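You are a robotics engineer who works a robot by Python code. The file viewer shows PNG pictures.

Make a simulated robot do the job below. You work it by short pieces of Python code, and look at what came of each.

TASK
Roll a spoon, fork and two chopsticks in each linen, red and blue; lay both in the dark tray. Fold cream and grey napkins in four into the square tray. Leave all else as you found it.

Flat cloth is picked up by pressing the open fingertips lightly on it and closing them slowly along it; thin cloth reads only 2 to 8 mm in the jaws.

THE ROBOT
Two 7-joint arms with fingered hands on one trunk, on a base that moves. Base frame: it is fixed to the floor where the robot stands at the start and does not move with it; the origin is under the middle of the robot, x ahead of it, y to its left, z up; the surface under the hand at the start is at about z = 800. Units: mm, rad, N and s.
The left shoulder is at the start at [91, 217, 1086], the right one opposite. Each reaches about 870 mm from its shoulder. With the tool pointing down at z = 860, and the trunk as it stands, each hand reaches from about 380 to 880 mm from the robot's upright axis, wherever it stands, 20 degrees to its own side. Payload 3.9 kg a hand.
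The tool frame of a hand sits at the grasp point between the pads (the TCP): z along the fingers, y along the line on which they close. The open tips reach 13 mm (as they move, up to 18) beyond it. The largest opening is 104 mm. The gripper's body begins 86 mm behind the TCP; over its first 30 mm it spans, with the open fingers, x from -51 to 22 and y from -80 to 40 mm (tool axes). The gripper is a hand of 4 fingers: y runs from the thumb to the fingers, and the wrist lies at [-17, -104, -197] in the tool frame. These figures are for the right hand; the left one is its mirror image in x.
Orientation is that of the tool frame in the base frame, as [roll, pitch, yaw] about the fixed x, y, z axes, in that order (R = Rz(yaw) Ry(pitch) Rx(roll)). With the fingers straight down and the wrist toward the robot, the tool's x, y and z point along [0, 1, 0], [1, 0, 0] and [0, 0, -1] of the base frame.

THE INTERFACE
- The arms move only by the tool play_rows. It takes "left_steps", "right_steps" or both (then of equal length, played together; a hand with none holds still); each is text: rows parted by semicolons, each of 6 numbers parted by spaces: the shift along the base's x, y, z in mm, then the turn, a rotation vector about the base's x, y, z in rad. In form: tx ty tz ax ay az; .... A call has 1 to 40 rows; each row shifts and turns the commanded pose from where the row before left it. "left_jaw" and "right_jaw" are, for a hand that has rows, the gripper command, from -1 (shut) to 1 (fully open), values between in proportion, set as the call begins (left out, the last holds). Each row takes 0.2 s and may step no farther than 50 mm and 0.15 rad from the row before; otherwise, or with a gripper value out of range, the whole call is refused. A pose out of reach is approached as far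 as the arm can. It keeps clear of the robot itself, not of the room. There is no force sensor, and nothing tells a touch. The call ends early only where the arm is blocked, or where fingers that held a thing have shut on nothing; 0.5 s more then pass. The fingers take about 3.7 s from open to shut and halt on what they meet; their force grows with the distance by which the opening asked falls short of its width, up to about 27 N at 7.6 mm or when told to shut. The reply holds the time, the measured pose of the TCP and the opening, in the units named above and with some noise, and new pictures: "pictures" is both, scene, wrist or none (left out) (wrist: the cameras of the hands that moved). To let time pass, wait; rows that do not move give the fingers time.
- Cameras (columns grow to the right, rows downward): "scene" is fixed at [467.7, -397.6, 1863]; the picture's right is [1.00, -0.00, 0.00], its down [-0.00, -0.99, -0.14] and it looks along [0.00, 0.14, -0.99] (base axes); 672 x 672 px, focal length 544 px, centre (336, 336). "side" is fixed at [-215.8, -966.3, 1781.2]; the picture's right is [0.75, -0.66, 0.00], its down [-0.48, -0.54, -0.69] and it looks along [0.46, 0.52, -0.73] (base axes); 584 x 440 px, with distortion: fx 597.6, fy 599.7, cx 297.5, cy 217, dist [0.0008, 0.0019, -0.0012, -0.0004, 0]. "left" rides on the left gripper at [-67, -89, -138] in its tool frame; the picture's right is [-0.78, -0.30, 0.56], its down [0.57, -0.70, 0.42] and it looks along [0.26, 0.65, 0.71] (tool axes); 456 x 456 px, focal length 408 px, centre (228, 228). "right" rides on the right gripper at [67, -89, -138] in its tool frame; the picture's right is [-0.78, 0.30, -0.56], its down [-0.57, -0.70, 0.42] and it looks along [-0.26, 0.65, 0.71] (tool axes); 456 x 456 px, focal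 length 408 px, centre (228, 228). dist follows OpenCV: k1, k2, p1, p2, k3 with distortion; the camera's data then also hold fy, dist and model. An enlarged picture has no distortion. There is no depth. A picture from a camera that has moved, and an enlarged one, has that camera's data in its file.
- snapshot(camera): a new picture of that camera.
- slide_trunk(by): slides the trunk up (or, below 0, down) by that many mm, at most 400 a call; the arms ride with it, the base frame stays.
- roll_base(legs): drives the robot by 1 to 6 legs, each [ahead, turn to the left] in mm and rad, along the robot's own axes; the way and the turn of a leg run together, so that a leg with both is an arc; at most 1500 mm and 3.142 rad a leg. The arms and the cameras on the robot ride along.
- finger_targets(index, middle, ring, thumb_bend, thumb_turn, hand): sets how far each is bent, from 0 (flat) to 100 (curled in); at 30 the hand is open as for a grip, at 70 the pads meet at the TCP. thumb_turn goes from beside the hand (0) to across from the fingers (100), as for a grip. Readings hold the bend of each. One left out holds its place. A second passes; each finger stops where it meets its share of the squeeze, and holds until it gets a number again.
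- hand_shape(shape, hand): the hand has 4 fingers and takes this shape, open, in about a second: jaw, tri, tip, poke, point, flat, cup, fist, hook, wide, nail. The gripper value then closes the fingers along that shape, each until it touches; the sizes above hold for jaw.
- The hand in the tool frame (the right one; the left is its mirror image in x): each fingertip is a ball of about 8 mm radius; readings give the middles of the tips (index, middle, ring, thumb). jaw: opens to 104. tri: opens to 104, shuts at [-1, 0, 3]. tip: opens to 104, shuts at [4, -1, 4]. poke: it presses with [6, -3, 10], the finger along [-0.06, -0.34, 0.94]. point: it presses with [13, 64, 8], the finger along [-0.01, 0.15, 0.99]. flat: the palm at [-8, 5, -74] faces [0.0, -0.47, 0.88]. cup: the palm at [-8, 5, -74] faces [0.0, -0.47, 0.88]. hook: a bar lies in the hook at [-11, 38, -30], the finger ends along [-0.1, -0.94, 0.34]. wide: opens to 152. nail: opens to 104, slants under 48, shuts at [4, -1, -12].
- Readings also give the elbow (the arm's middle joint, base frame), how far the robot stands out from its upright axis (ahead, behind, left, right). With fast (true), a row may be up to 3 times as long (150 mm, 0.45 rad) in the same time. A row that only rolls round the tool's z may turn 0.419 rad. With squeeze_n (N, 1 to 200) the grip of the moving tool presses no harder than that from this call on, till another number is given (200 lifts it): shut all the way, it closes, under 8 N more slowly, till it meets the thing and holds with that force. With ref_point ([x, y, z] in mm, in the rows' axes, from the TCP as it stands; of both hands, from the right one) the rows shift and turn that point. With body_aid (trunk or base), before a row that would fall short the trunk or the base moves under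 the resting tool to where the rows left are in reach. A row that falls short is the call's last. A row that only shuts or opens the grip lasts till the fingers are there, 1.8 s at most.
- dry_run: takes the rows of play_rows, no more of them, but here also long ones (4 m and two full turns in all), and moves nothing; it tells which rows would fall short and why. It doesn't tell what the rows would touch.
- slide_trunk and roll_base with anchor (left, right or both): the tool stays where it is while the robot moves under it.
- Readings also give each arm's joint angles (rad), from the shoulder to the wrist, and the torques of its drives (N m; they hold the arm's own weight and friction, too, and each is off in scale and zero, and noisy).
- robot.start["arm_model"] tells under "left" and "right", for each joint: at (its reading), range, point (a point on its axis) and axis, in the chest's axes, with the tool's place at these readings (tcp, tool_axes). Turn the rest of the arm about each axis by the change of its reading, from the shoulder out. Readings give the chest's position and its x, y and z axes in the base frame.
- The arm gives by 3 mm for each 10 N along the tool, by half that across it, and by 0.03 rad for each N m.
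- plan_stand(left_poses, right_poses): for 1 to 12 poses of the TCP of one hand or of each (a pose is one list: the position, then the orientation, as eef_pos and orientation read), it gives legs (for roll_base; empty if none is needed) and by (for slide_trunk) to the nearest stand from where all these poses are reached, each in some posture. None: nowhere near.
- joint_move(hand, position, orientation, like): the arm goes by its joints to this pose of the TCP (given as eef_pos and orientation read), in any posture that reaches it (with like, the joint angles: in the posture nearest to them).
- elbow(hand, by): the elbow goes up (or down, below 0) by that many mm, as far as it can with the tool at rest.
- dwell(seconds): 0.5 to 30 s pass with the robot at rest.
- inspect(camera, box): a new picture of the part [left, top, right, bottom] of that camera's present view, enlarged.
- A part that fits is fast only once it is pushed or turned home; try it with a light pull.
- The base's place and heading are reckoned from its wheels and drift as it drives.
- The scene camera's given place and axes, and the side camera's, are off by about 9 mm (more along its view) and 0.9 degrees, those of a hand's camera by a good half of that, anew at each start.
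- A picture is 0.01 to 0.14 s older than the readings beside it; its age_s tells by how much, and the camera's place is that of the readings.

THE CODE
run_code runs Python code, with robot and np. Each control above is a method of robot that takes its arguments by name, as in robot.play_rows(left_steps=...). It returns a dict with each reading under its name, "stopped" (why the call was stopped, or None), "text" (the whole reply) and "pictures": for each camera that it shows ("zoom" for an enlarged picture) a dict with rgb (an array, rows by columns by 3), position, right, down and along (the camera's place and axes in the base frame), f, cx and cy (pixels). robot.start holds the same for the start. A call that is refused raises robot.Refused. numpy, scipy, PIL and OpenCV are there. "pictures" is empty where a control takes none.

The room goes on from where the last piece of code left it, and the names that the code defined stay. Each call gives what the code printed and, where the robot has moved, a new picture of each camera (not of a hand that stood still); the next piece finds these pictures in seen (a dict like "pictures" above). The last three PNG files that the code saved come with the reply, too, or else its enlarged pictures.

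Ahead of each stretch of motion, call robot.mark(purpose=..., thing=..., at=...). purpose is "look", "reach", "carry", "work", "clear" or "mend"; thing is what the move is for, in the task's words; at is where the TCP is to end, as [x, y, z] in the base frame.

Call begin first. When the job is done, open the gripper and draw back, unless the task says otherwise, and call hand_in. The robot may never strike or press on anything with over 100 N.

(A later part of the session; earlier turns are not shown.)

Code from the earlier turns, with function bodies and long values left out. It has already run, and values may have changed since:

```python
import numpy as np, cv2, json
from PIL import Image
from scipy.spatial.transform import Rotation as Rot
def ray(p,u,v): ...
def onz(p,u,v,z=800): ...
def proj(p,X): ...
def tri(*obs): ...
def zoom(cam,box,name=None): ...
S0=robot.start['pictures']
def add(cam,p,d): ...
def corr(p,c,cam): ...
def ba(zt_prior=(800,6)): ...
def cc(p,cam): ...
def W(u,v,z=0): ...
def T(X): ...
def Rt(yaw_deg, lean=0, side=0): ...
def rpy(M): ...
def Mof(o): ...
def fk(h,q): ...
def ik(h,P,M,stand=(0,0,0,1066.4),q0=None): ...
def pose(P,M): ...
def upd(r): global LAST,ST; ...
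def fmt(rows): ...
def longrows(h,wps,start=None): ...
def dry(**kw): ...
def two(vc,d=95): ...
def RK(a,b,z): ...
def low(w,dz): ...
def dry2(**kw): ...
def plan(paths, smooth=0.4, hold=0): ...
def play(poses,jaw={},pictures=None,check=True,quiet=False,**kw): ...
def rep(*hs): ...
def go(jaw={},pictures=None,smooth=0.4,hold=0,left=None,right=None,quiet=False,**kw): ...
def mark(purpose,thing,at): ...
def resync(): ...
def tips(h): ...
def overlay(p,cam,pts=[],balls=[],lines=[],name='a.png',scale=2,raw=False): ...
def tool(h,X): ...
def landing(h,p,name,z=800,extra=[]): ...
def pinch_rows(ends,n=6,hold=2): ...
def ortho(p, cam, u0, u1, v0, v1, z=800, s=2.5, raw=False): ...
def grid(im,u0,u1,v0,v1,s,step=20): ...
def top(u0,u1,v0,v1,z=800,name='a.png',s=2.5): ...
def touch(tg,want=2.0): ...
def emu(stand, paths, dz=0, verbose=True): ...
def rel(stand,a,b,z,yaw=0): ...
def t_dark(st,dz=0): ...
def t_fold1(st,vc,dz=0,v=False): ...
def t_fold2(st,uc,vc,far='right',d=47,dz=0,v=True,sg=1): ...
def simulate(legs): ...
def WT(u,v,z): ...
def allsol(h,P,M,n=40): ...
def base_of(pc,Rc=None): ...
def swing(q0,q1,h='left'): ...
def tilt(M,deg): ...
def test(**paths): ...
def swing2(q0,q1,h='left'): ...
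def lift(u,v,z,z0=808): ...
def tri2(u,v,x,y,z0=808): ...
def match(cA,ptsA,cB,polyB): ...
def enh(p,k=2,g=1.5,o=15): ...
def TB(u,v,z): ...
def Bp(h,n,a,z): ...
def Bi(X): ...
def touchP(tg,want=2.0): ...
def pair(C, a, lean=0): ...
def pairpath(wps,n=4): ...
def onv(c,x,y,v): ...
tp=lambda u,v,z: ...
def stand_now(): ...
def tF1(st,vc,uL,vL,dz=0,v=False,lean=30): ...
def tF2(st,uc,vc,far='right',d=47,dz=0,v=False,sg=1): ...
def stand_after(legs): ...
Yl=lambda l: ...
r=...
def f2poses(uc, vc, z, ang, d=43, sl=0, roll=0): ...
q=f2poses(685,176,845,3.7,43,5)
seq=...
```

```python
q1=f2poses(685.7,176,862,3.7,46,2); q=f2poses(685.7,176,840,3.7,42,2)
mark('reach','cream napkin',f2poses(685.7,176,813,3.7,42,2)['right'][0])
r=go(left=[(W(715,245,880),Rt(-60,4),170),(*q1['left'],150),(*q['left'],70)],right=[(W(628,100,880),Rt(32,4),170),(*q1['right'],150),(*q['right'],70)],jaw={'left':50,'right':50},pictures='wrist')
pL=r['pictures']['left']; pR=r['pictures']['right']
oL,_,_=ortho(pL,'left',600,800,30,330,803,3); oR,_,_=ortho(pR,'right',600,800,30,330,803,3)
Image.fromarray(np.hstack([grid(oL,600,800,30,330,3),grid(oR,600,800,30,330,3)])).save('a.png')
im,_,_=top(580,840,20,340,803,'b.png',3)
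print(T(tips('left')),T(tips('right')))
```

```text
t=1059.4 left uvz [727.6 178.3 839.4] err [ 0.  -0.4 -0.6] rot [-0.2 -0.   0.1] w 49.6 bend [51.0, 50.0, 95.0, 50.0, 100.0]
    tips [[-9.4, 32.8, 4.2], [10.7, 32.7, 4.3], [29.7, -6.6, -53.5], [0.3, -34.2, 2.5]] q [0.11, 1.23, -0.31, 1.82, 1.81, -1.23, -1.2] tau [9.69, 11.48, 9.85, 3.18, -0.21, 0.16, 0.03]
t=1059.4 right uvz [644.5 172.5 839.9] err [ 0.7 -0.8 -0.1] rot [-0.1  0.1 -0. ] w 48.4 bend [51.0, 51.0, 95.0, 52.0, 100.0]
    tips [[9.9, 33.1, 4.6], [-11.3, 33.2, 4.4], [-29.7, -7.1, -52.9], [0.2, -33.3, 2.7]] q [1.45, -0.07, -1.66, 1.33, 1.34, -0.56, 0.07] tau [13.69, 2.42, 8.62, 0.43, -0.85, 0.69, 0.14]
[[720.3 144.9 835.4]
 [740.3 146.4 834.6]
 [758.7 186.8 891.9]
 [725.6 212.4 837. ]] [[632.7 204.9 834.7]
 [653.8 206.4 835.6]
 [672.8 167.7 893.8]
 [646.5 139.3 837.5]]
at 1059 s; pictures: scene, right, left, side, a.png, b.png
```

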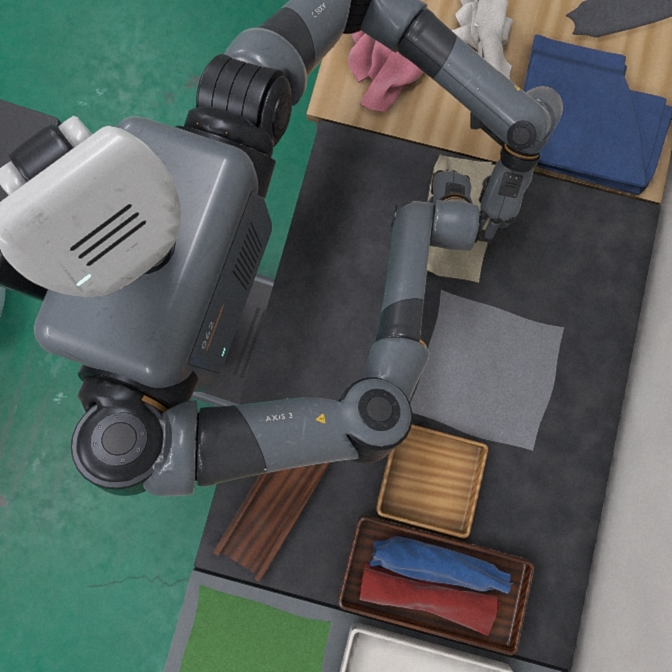

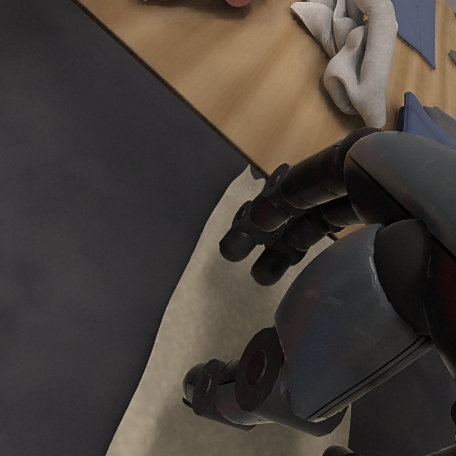

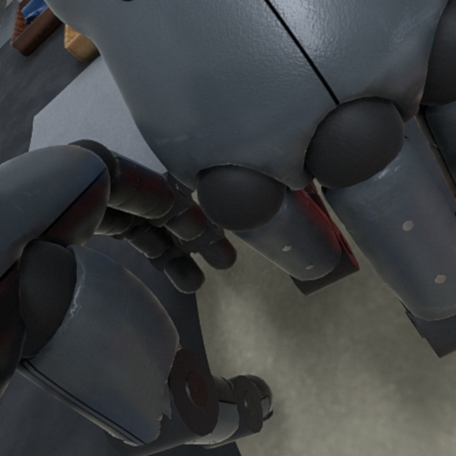

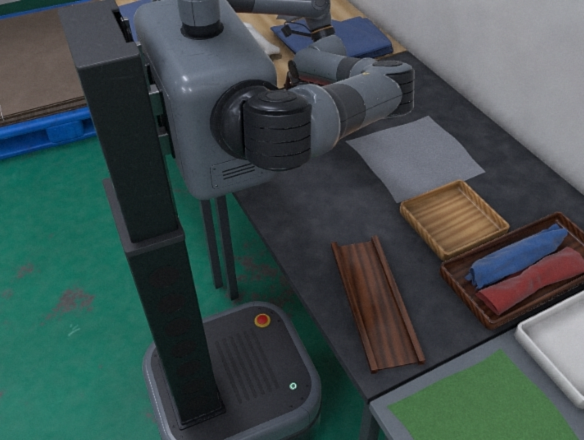

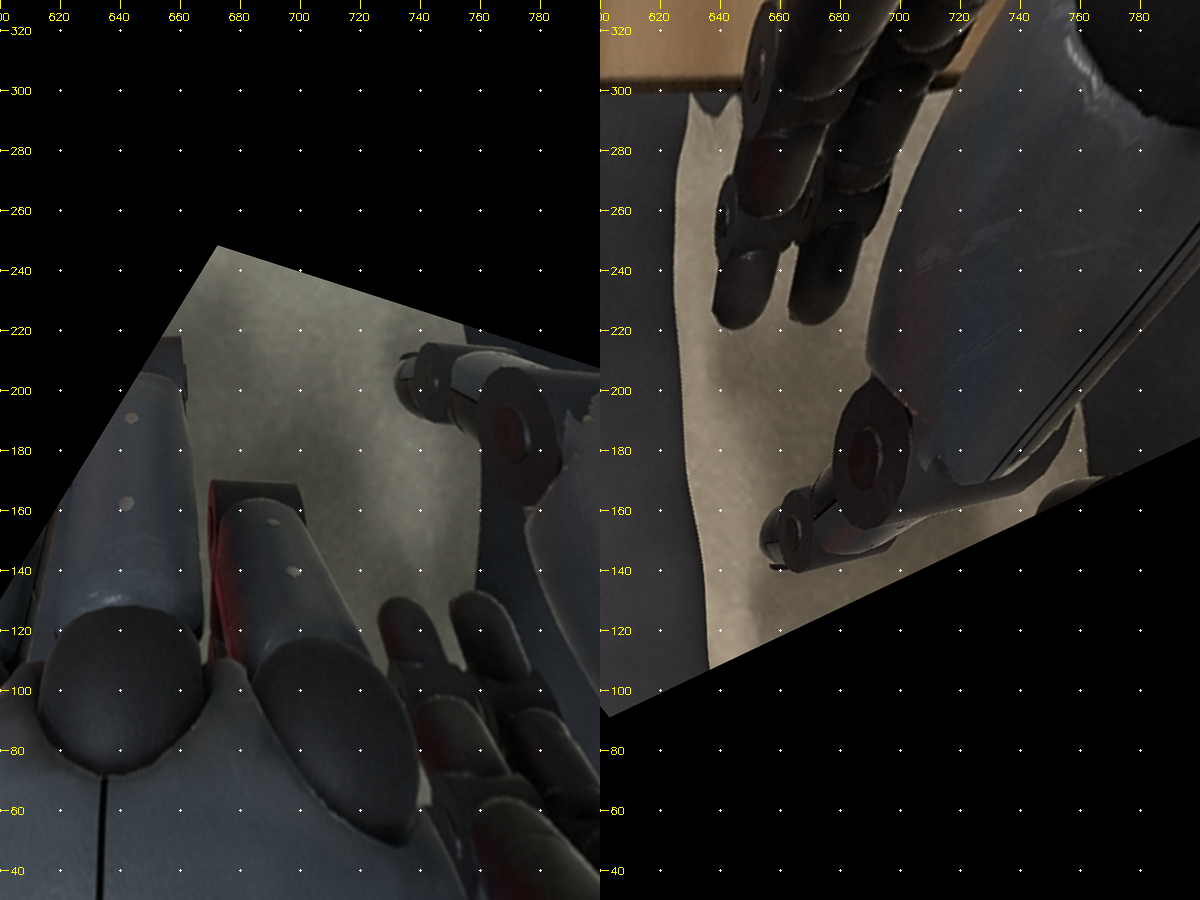

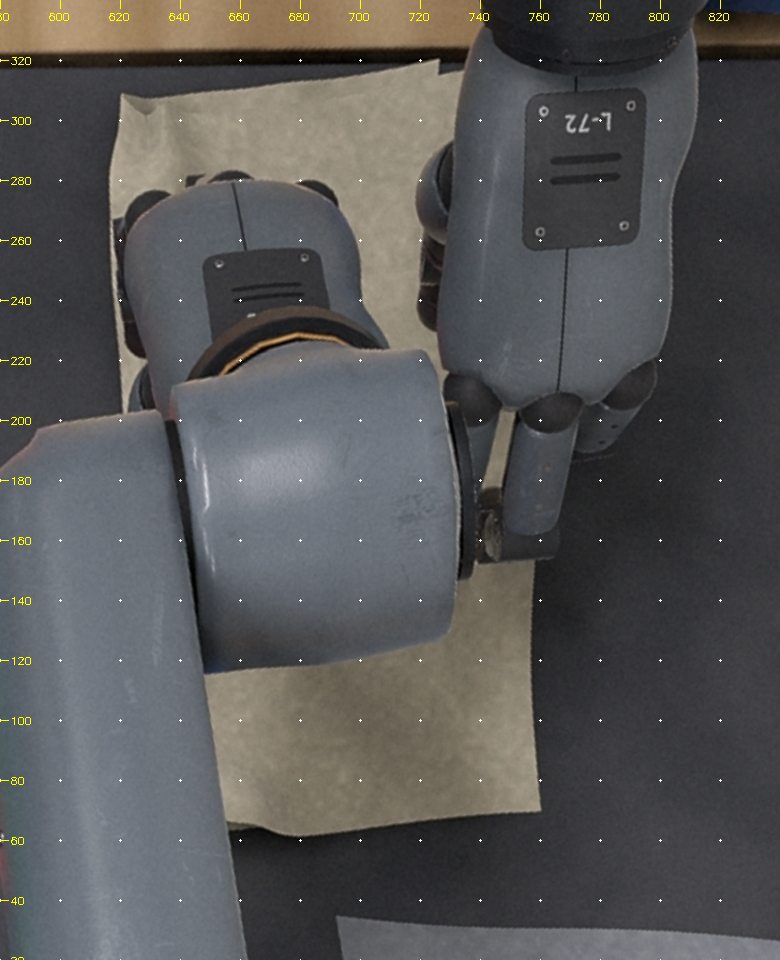

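```python
q=f2poses(683.7,176,812,3.7,41.5,2)
touchP(q,want=2.4)
r=play(pinch_rows({'left':W(0,0),'right':W(0,0)},n=1,hold=9),jaw={'left':0,'right':0},squeeze_n=20,pictures='wrist',check=False)
Image.fromarray(np.hstack([enh(r['pictures']['left'],2,1.3,5),enh(r['pictures']['right'],2,1.3,5)])).save('a.png')
im,_,_=top(580,840,20,340,803,'b.png',3)
```

```text
give {'left': 0.9, 'right': -0.5} {'left': 812.0, 'right': 812.0}
give {'left': 2.6, 'right': 0.8} {'left': 810.0, 'right': 810.0}
give {'left': 2.7, 'right': 2.6} {'left': 810.0, 'right': 808.0}
t=1066.8 left uvz [724.7 178.  813.3] err [-0.4 -0.7  3.3] rot [ 0.2 -0.2  0.2] w 0.0 bend [69.0, 71.0, 100.0, 70.0, 100.0]
    tips [[-7.2, 3.9, 3.9], [11.3, 1.9, 4.4], [29.7, -5.5, -63.9], [1.2, -11.3, 3.9]] q [0.11, 1.19, -0.35, 1.78, 1.76, -1.2, -1.23] tau [8.24, 9.78, 6.87, 2.04, -0.8, 0.44, -0.19]
t=1066.8 right uvz [642.1 173.3 811.9] err [-0.2 -0.   3.9] rot [ 0.1 -0.2  0.1] w 0.0 bend [70.0, 71.0, 100.0, 70.0, 100.0]
    tips [[7.4, 2.3, 4.4], [-11.3, 2.7, 5.1], [-30.8, -5.3, -63.5], [-3.4, -11.5, 2.6]] q [1.35, -0.11, -1.66, 1.26, 1.29, -0.57, 0.02] tau [10.4, 0.47, 4.43, 1.14, -0.09, -0.37, 0.15]
at 1067 s; pictures: scene, right, left, side, a.png, b.png
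```

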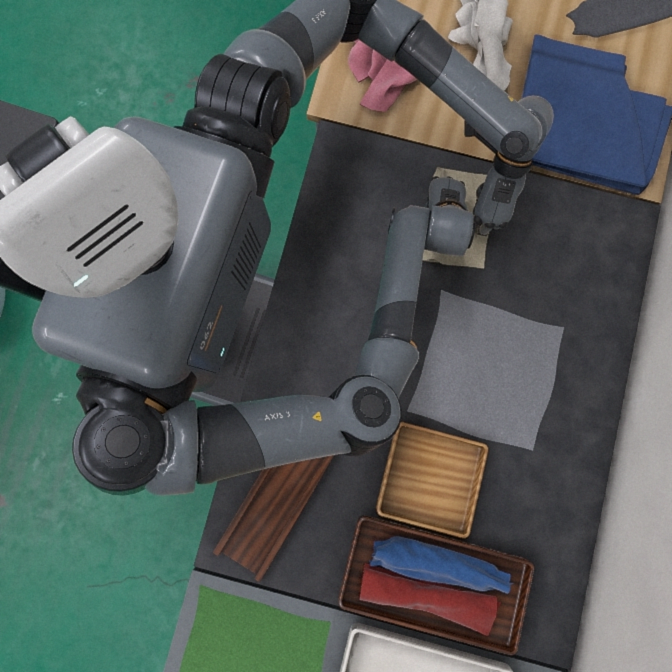

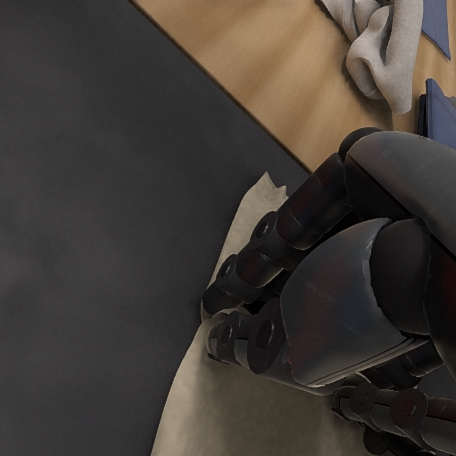

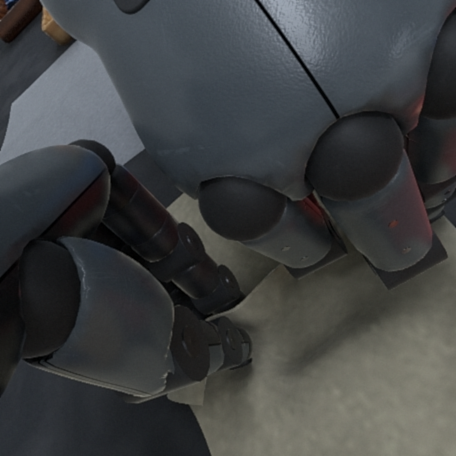

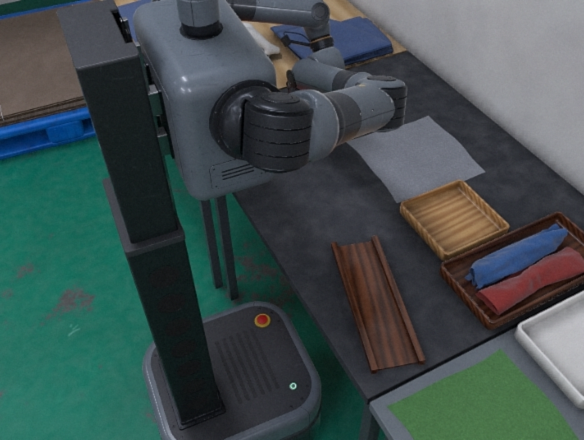

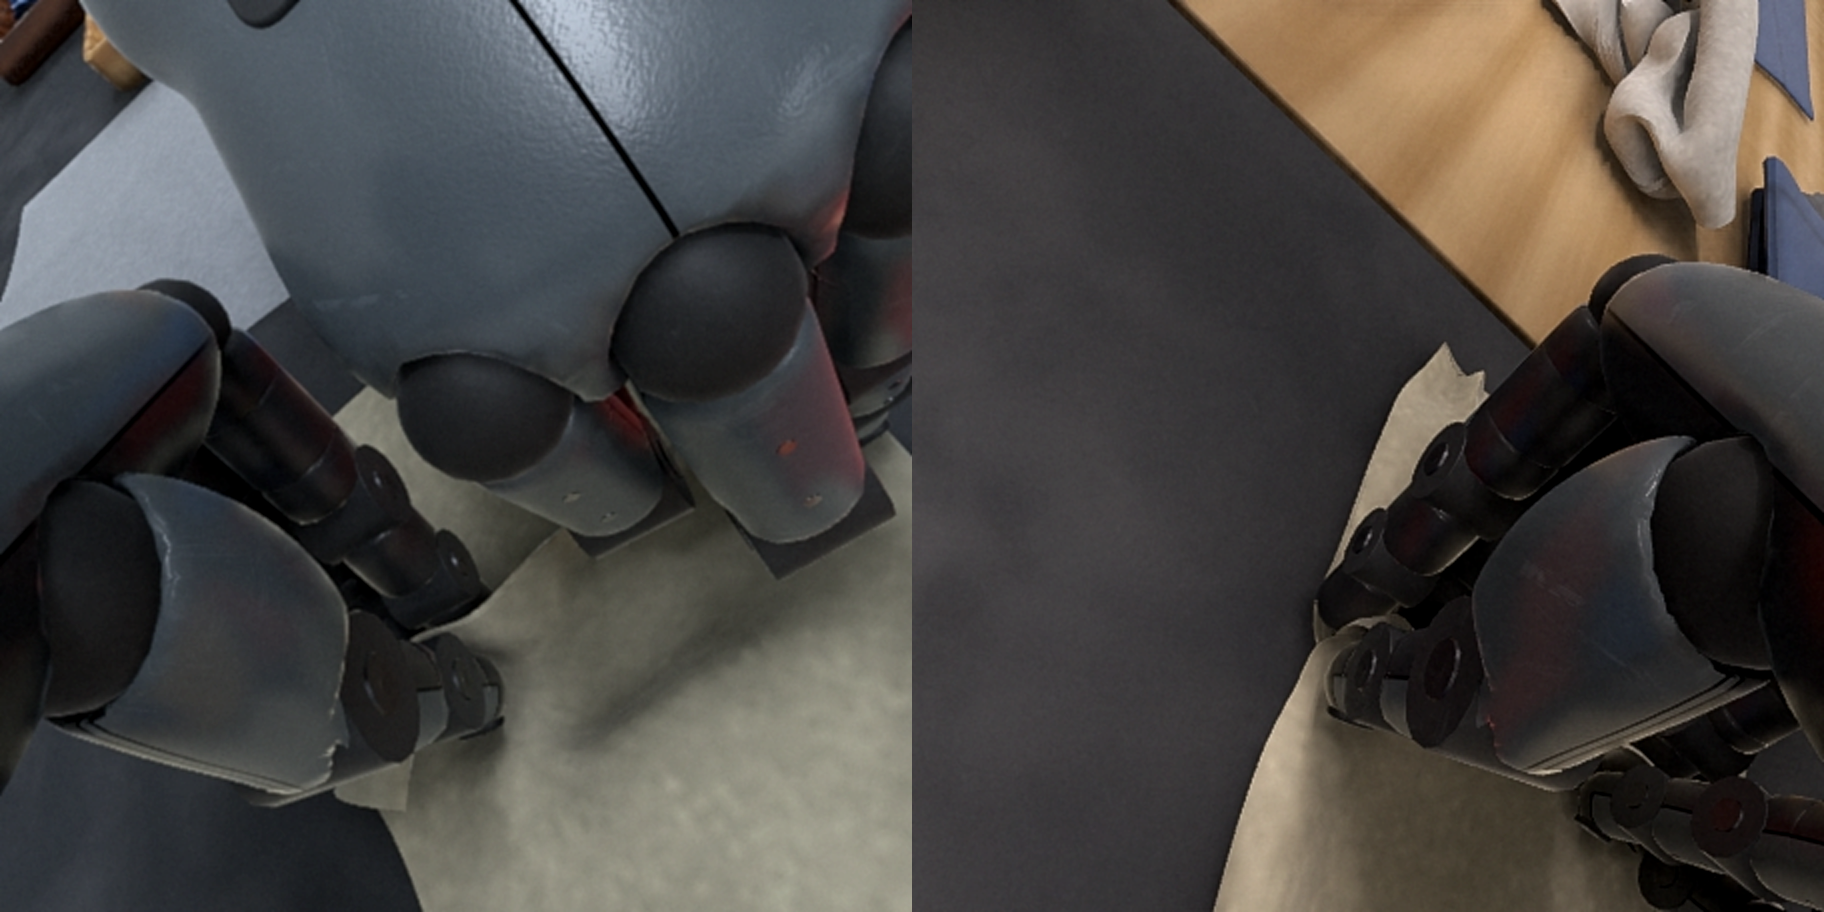

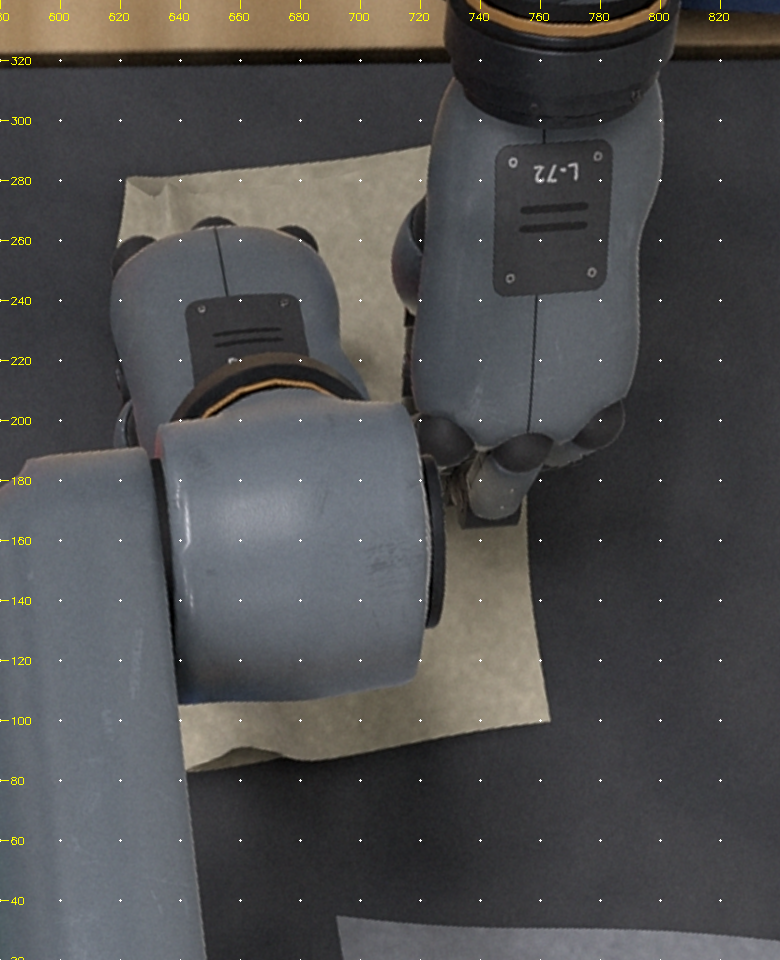

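```python
mark('work','cream napkin',f2poses(683.7,176,925,3.7,41.5,2)['right'][0])
q0=f2poses(683.7,176,825,3.7,41.5,2); q=f2poses(683.7,176,865,3.7,41.5,2)
r=go(**{h:[(*q0[h],40),(*q[h],80)] for h in q},squeeze_n=14,pictures='wrist')
Image.fromarray(np.hstack([enh(r['pictures']['left'],2,1.3,5),enh(r['pictures']['right'],2,1.3,5)])).save('a.png')
im,_,_=top(580,840,20,340,803,'b.png',3)
```

```text
t=1068.7 left uvz [724.9 178.3 864.9] err [-0.2 -0.4 -0.1] rot [0.1 0.  0.2] w 0.0 bend [69.0, 71.0, 100.0, 70.0, 100.0]
    tips [[-7.2, 3.9, 3.9], [11.3, 1.9, 4.4], [29.7, -5.5, -63.9], [1.2, -11.3, 3.9]] q [0.1, 1.29, -0.27, 1.87, 1.85, -1.23, -1.17] tau [10.89, 10.72, 10.33, 2.16, -0.4, 0.26, -0.04]
t=1068.7 right uvz [643.2 172.4 865. ] err [ 0.9 -1.   0. ] rot [-0.1  0.1 -0.1] w 0.0 bend [70.0, 71.0, 100.0, 70.0, 100.0]
    tips [[7.6, 1.7, 4.0], [-11.3, 2.7, 5.1], [-30.8, -5.3, -63.5], [-3.0, -12.3, 3.7]] q [1.42, -0.04, -1.58, 1.38, 1.3, -0.65, 0.07] tau [13.58, 0.04, 8.78, 1.56, -0.55, 0.51, 0.11]
at 1069 s; pictures: scene, right, left, side, a.png, b.png
```

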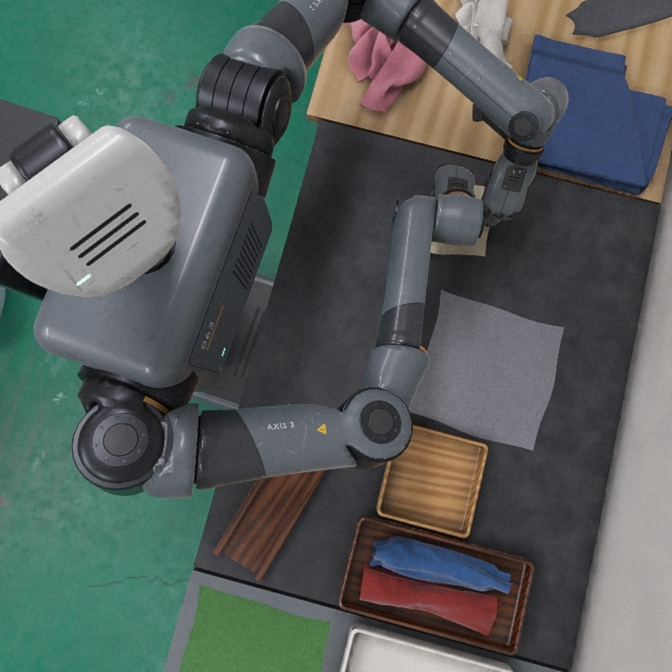

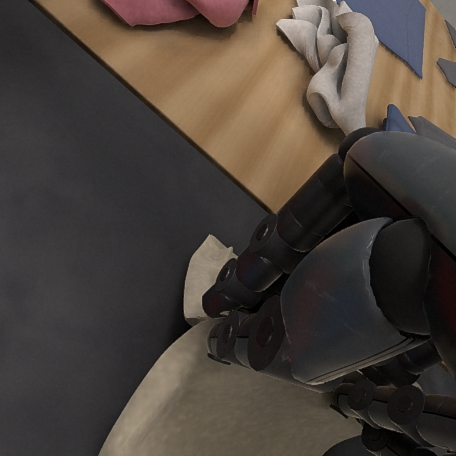

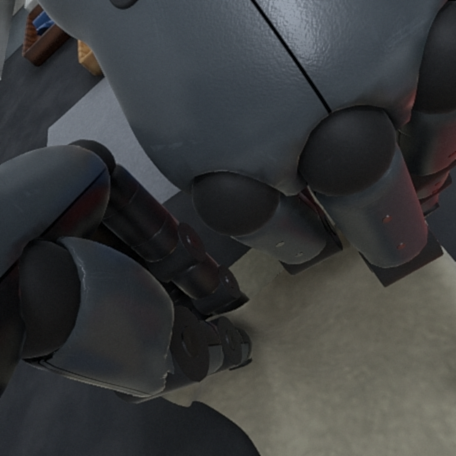

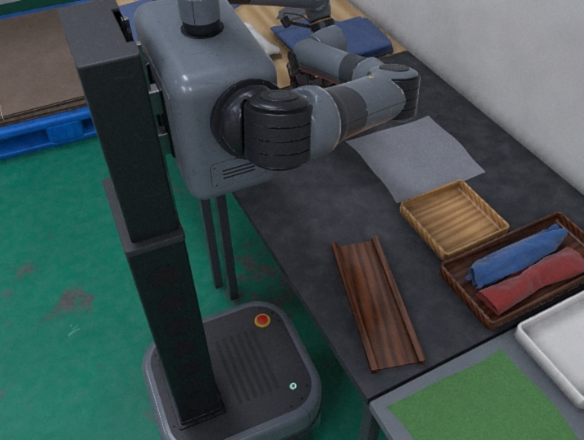

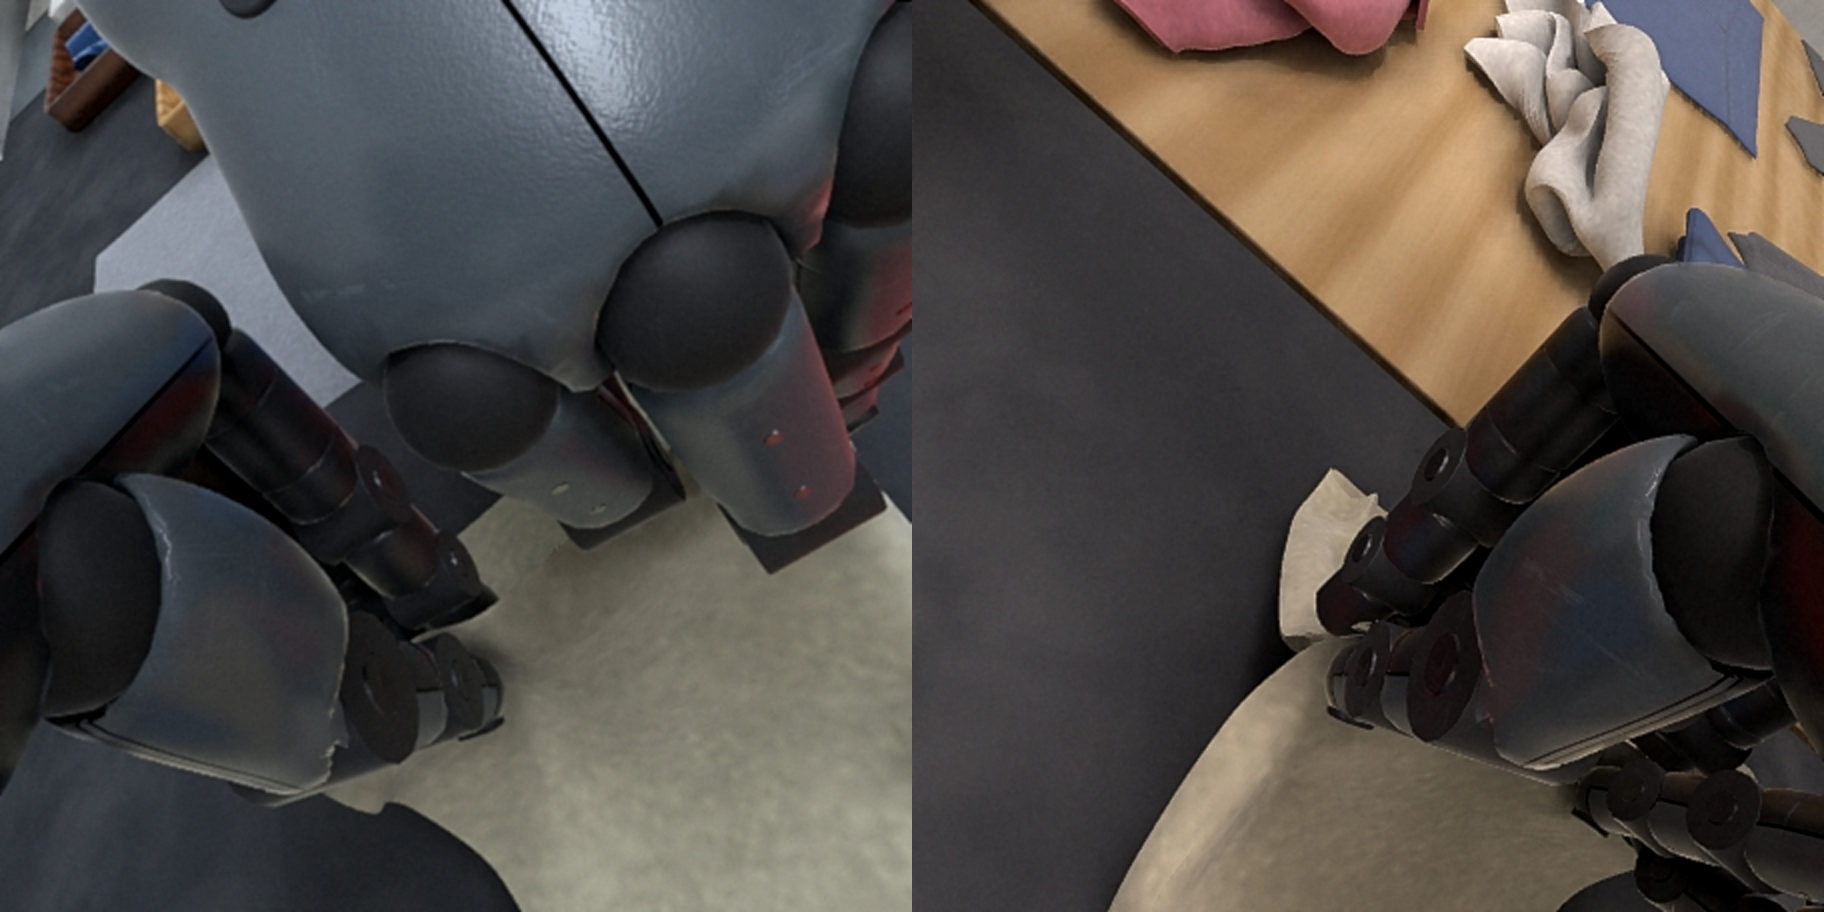

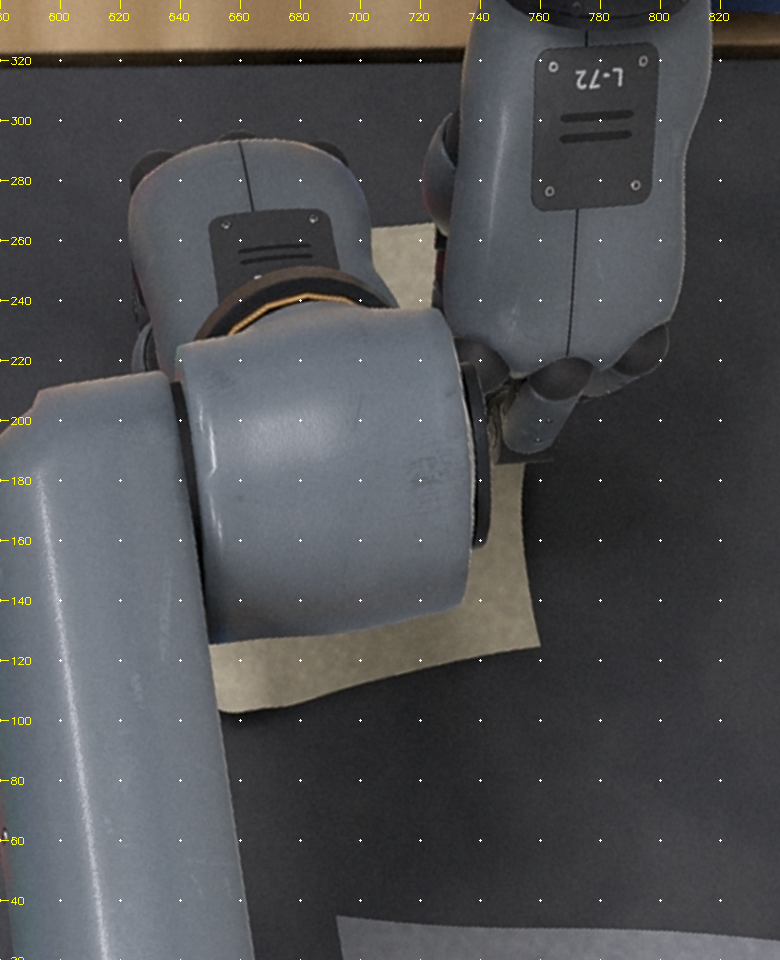

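```python
def f2path(seq,d=41.5,sl=2):
    out={'left':[],'right':[]}
    for u,v,z,ang,roll,sp in seq:
        q=f2poses(u,v,z,ang,d,sl,roll)
        for h in out: out[h].append((*q[h],sp))
    return out
carry=[(686,172,925,3.7,0,90),(715,40,935,3,4,170),(757,-185,925,1.4,12,170)]
lay=[(757,-235,908,1.4,16,70),(757,-275,888,1.4,18,70),(757,-322,857,1.4,18,70),(757,-366,843,1.4,18,50),(757,-372,846,1.4,18,50),(757,-372,900,1.4,10,70)]
if test(**f2path(carry+lay)):
    mark('carry','cream napkin',f2poses(757,-366,843,1.4,41.5,2,18)['right'][0])
    r=go(**f2path(carry),pictures='wrist',smooth=0.6,hold=1)
    Image.fromarray(np.hstack([enh(r['pictures']['left'],2,1.3,5),enh(r['pictures']['right'],2,1.3,5)])).save('a.png')
    im,_,_=top(640,900,-430,-110,815,'b.png',3)
    pS=zoom('side',[350,100,520,265]); Image.fromarray(enh(pS,2,1.2,5)).save('c.png')
```

```text
37 every row is in reach
t=1072.8 left uvz [ 798.1 -184.3  924.1] err [-0.4 -0.3 -0.9] rot [-0.1 -0.   0.3] w 0.0 bend [69.0, 71.0, 100.0, 70.0, 100.0]
    tips [[-7.6, 3.4, 4.0], [11.3, 1.9, 4.4], [29.7, -5.5, -63.9], [1.2, -11.3, 3.9]] q [0.96, 0.54, -0.91, 1.66, 1.28, -1.37, -0.35] tau [18.0, 2.7, 9.78, 4.22, -0.9, 0.32, -0.02]
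t=1072.8 right uvz [ 715.4 -187.2  924.2] err [-0.1 -1.1 -0.8] rot [ 0.  -0.1  0. ] w 0.0 bend [70.0, 71.0, 100.0, 70.0, 100.0]
    tips [[7.0, 1.2, 4.5], [-11.3, 2.7, 5.1], [-30.8, -5.3, -63.5], [-3.0, -12.3, 3.7]] q [1.13, 1.17, -1.32, 2.1, 1.96, -0.63, -0.82] tau [14.19, 5.2, 8.96, 1.22, -0.18, 0.3, 0.19]
at 1074 s; pictures: scene, right, left, side, a.png, b.png, c.png
```

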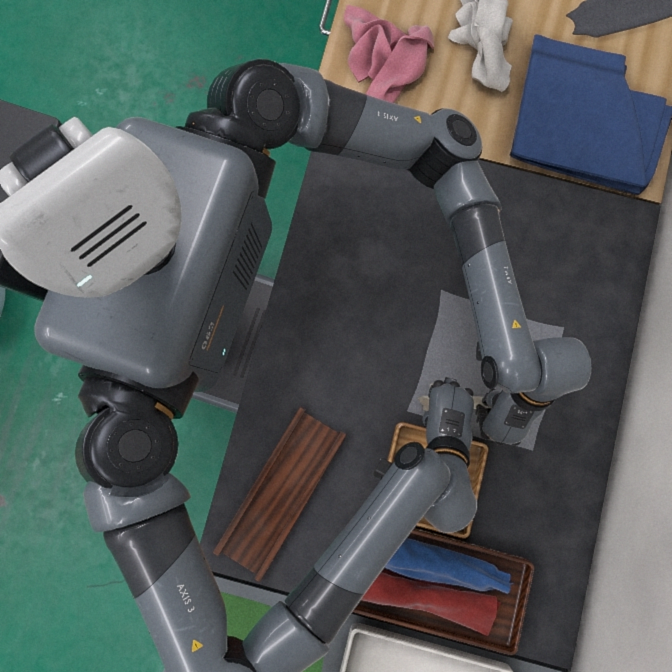

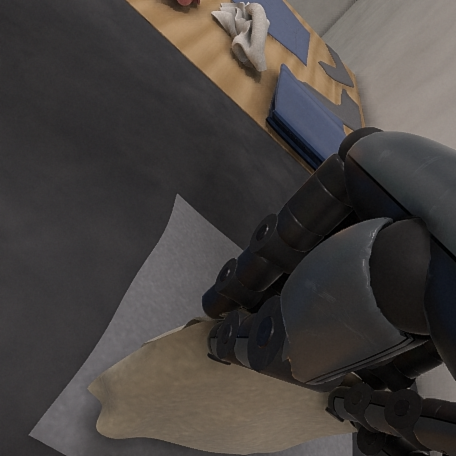

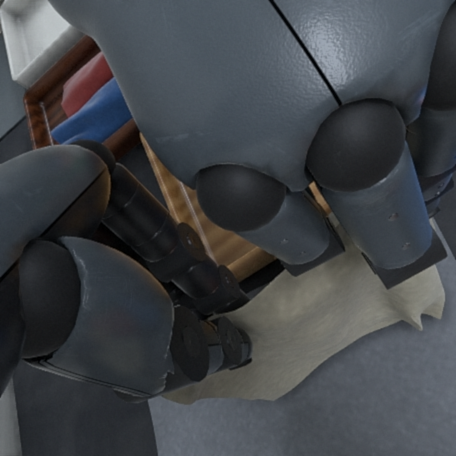

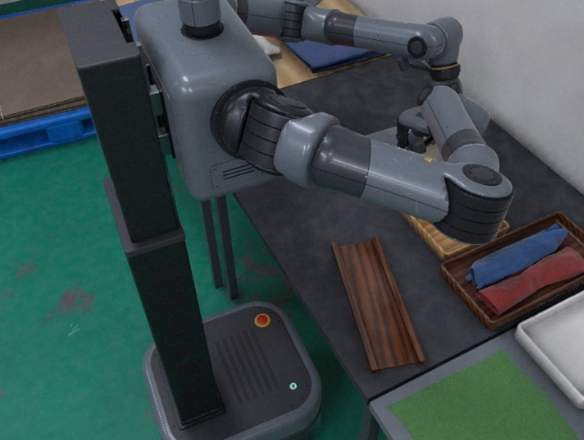

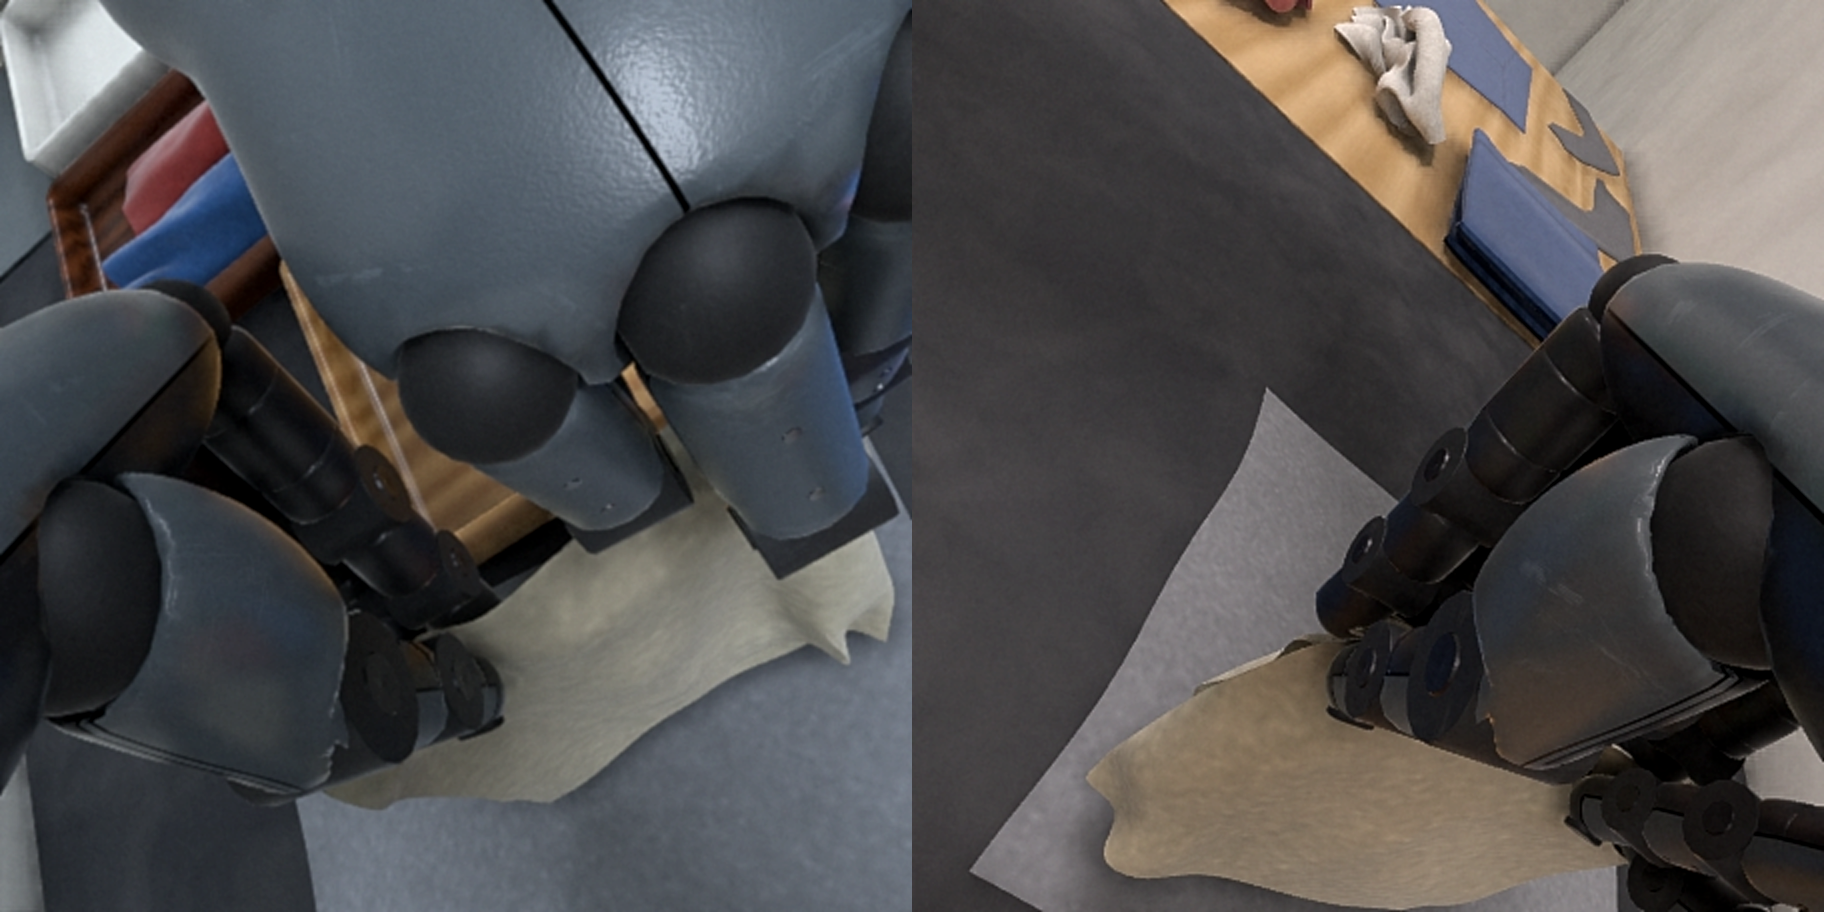

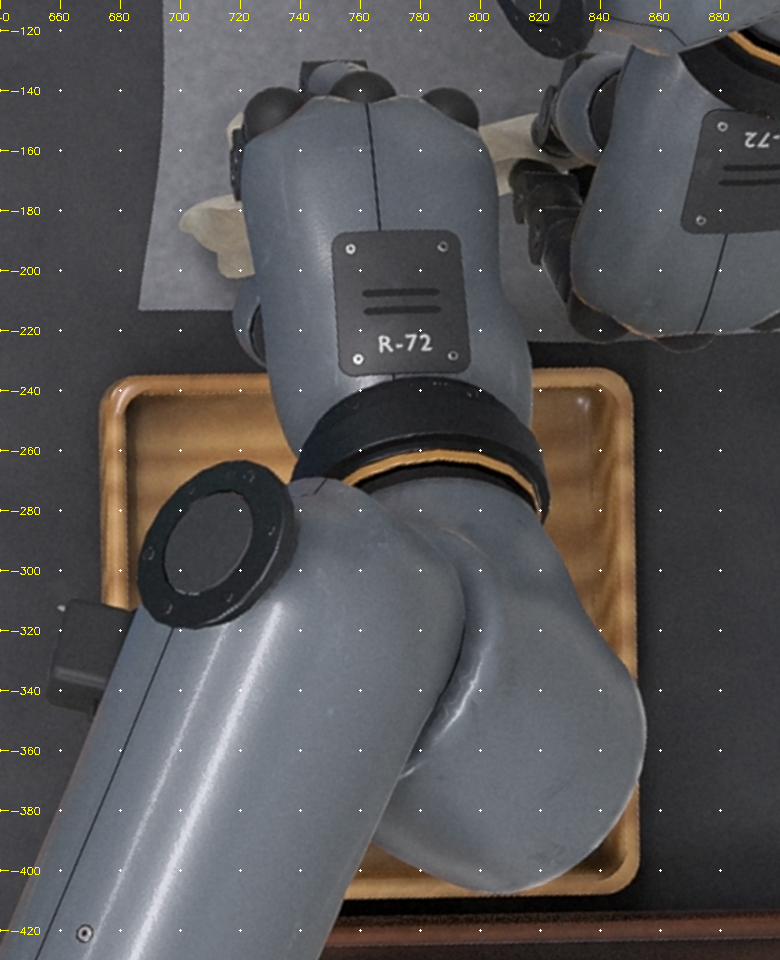

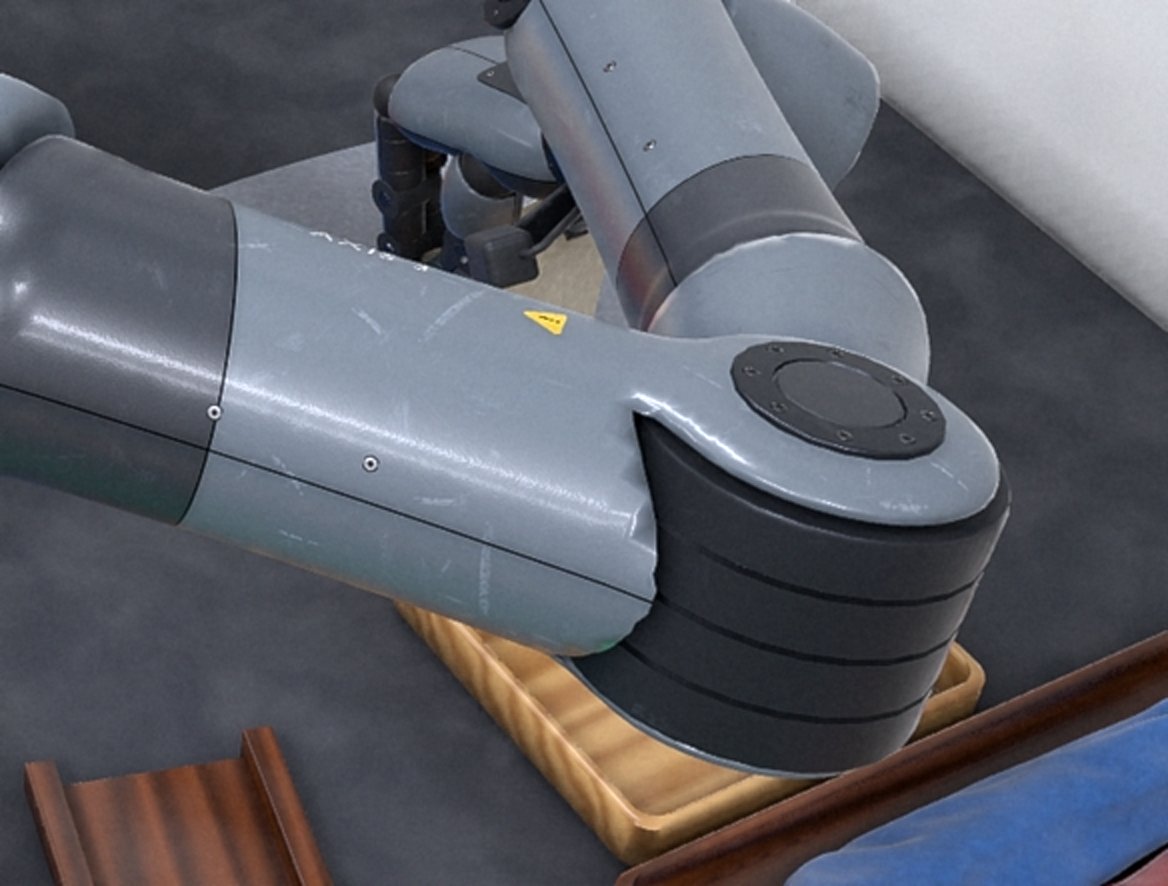

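```python
cR=cc(r['pictures']['right'],'right'); cL=cc(r['pictures']['left'],'left'); cs=cc(S0['scene'],'scene')
offR=T(onz(cR,58/2,871/2,801.5))-[686.5,-212.5,801.5]; print('offR',offR)
c2=dict(cR); c2['position']=np.array(cR['position'])-W(offR[0],offR[1])
for a,b in (((175,777),(700,-184)),((200,870),(715,-202))):
    X,res=tri((c2,a[0]/2,a[1]/2),(cs,*proj(cs,W(*b,815)))); print(T(X),res)
for px in ((849,663),(553,801),(888,640)): print([T(onz(cL,px[0]/2,px[1]/2,z)).round() for z in (815,825)])
```

```text
offR [  2.6 -11.5   0. ]
[ 699.5 -183.9  815.4] [0.5, 0.5]
[ 715.2 -202.4  817.9] [0.7, 0.7]
[array([ 732., -152.,  815.]), array([ 732., -151.,  825.])]
[array([ 832., -155.,  815.]), array([ 828., -154.,  825.])]
[array([ 720., -152.,  815.]), array([ 720., -152.,  825.])]
at 1074 s; pictures: none, as the robot has not moved
```

```python
lay=[(754.5,-245,919,1.2,16,70),(754.5,-282,892,1.2,18,70),(754.5,-325,859,1.2,18,70),(754.5,-362,843,1.2,18,50)]
r=go(**f2path(lay),pictures='wrist',smooth=0.4,hold=1)
Image.fromarray(np.hstack([enh(r['pictures']['left'],2,1.3,5),enh(r['pictures']['right'],2,1.3,5)])).save('a.png')
im,_,_=top(650,880,-430,-200,812,'b.png',4)
pS=zoom('side',[380,150,520,270]); Image.fromarray(enh(pS,2,1.2,5)).save('c.png')
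```

```text
t=1078.0 left uvz [ 795.9 -361.2  842.3] err [-0.1 -0.1 -0.7] rot [-0.   0.2  0.2] w 0.0 bend [69.0, 71.0, 100.0, 70.0, 100.0]
    tips [[-7.6, 3.4, 4.0], [11.3, 1.9, 4.4], [29.7, -5.5, -63.9], [1.2, -11.3, 3.9]] q [1.31, -0.13, -1.22, 0.72, 1.38, -1.13, -0.44] tau [18.21, 1.38, 5.72, 2.58, -0.91, 0.24, -0.02]
t=1078.0 right uvz [ 713.2 -364.   842.6] err [ 0.2 -1.2 -0.4] rot [-0.1  0.2  0.1] w 0.0 bend [70.0, 71.0, 100.0, 70.0, 100.0]
    tips [[7.0, 1.2, 4.5], [-11.3, 2.7, 5.1], [-30.8, -5.3, -63.5], [-3.0, -12.3, 3.7]] q [0.71, 1.32, -1.07, 1.75, 2.41, -0.93, -1.61] tau [12.16, 8.35, 8.45, 0.52, 0.33, -0.23, 0.16]
at 1078 s; pictures: scene, right, left, side, a.png, b.png, c.png
```

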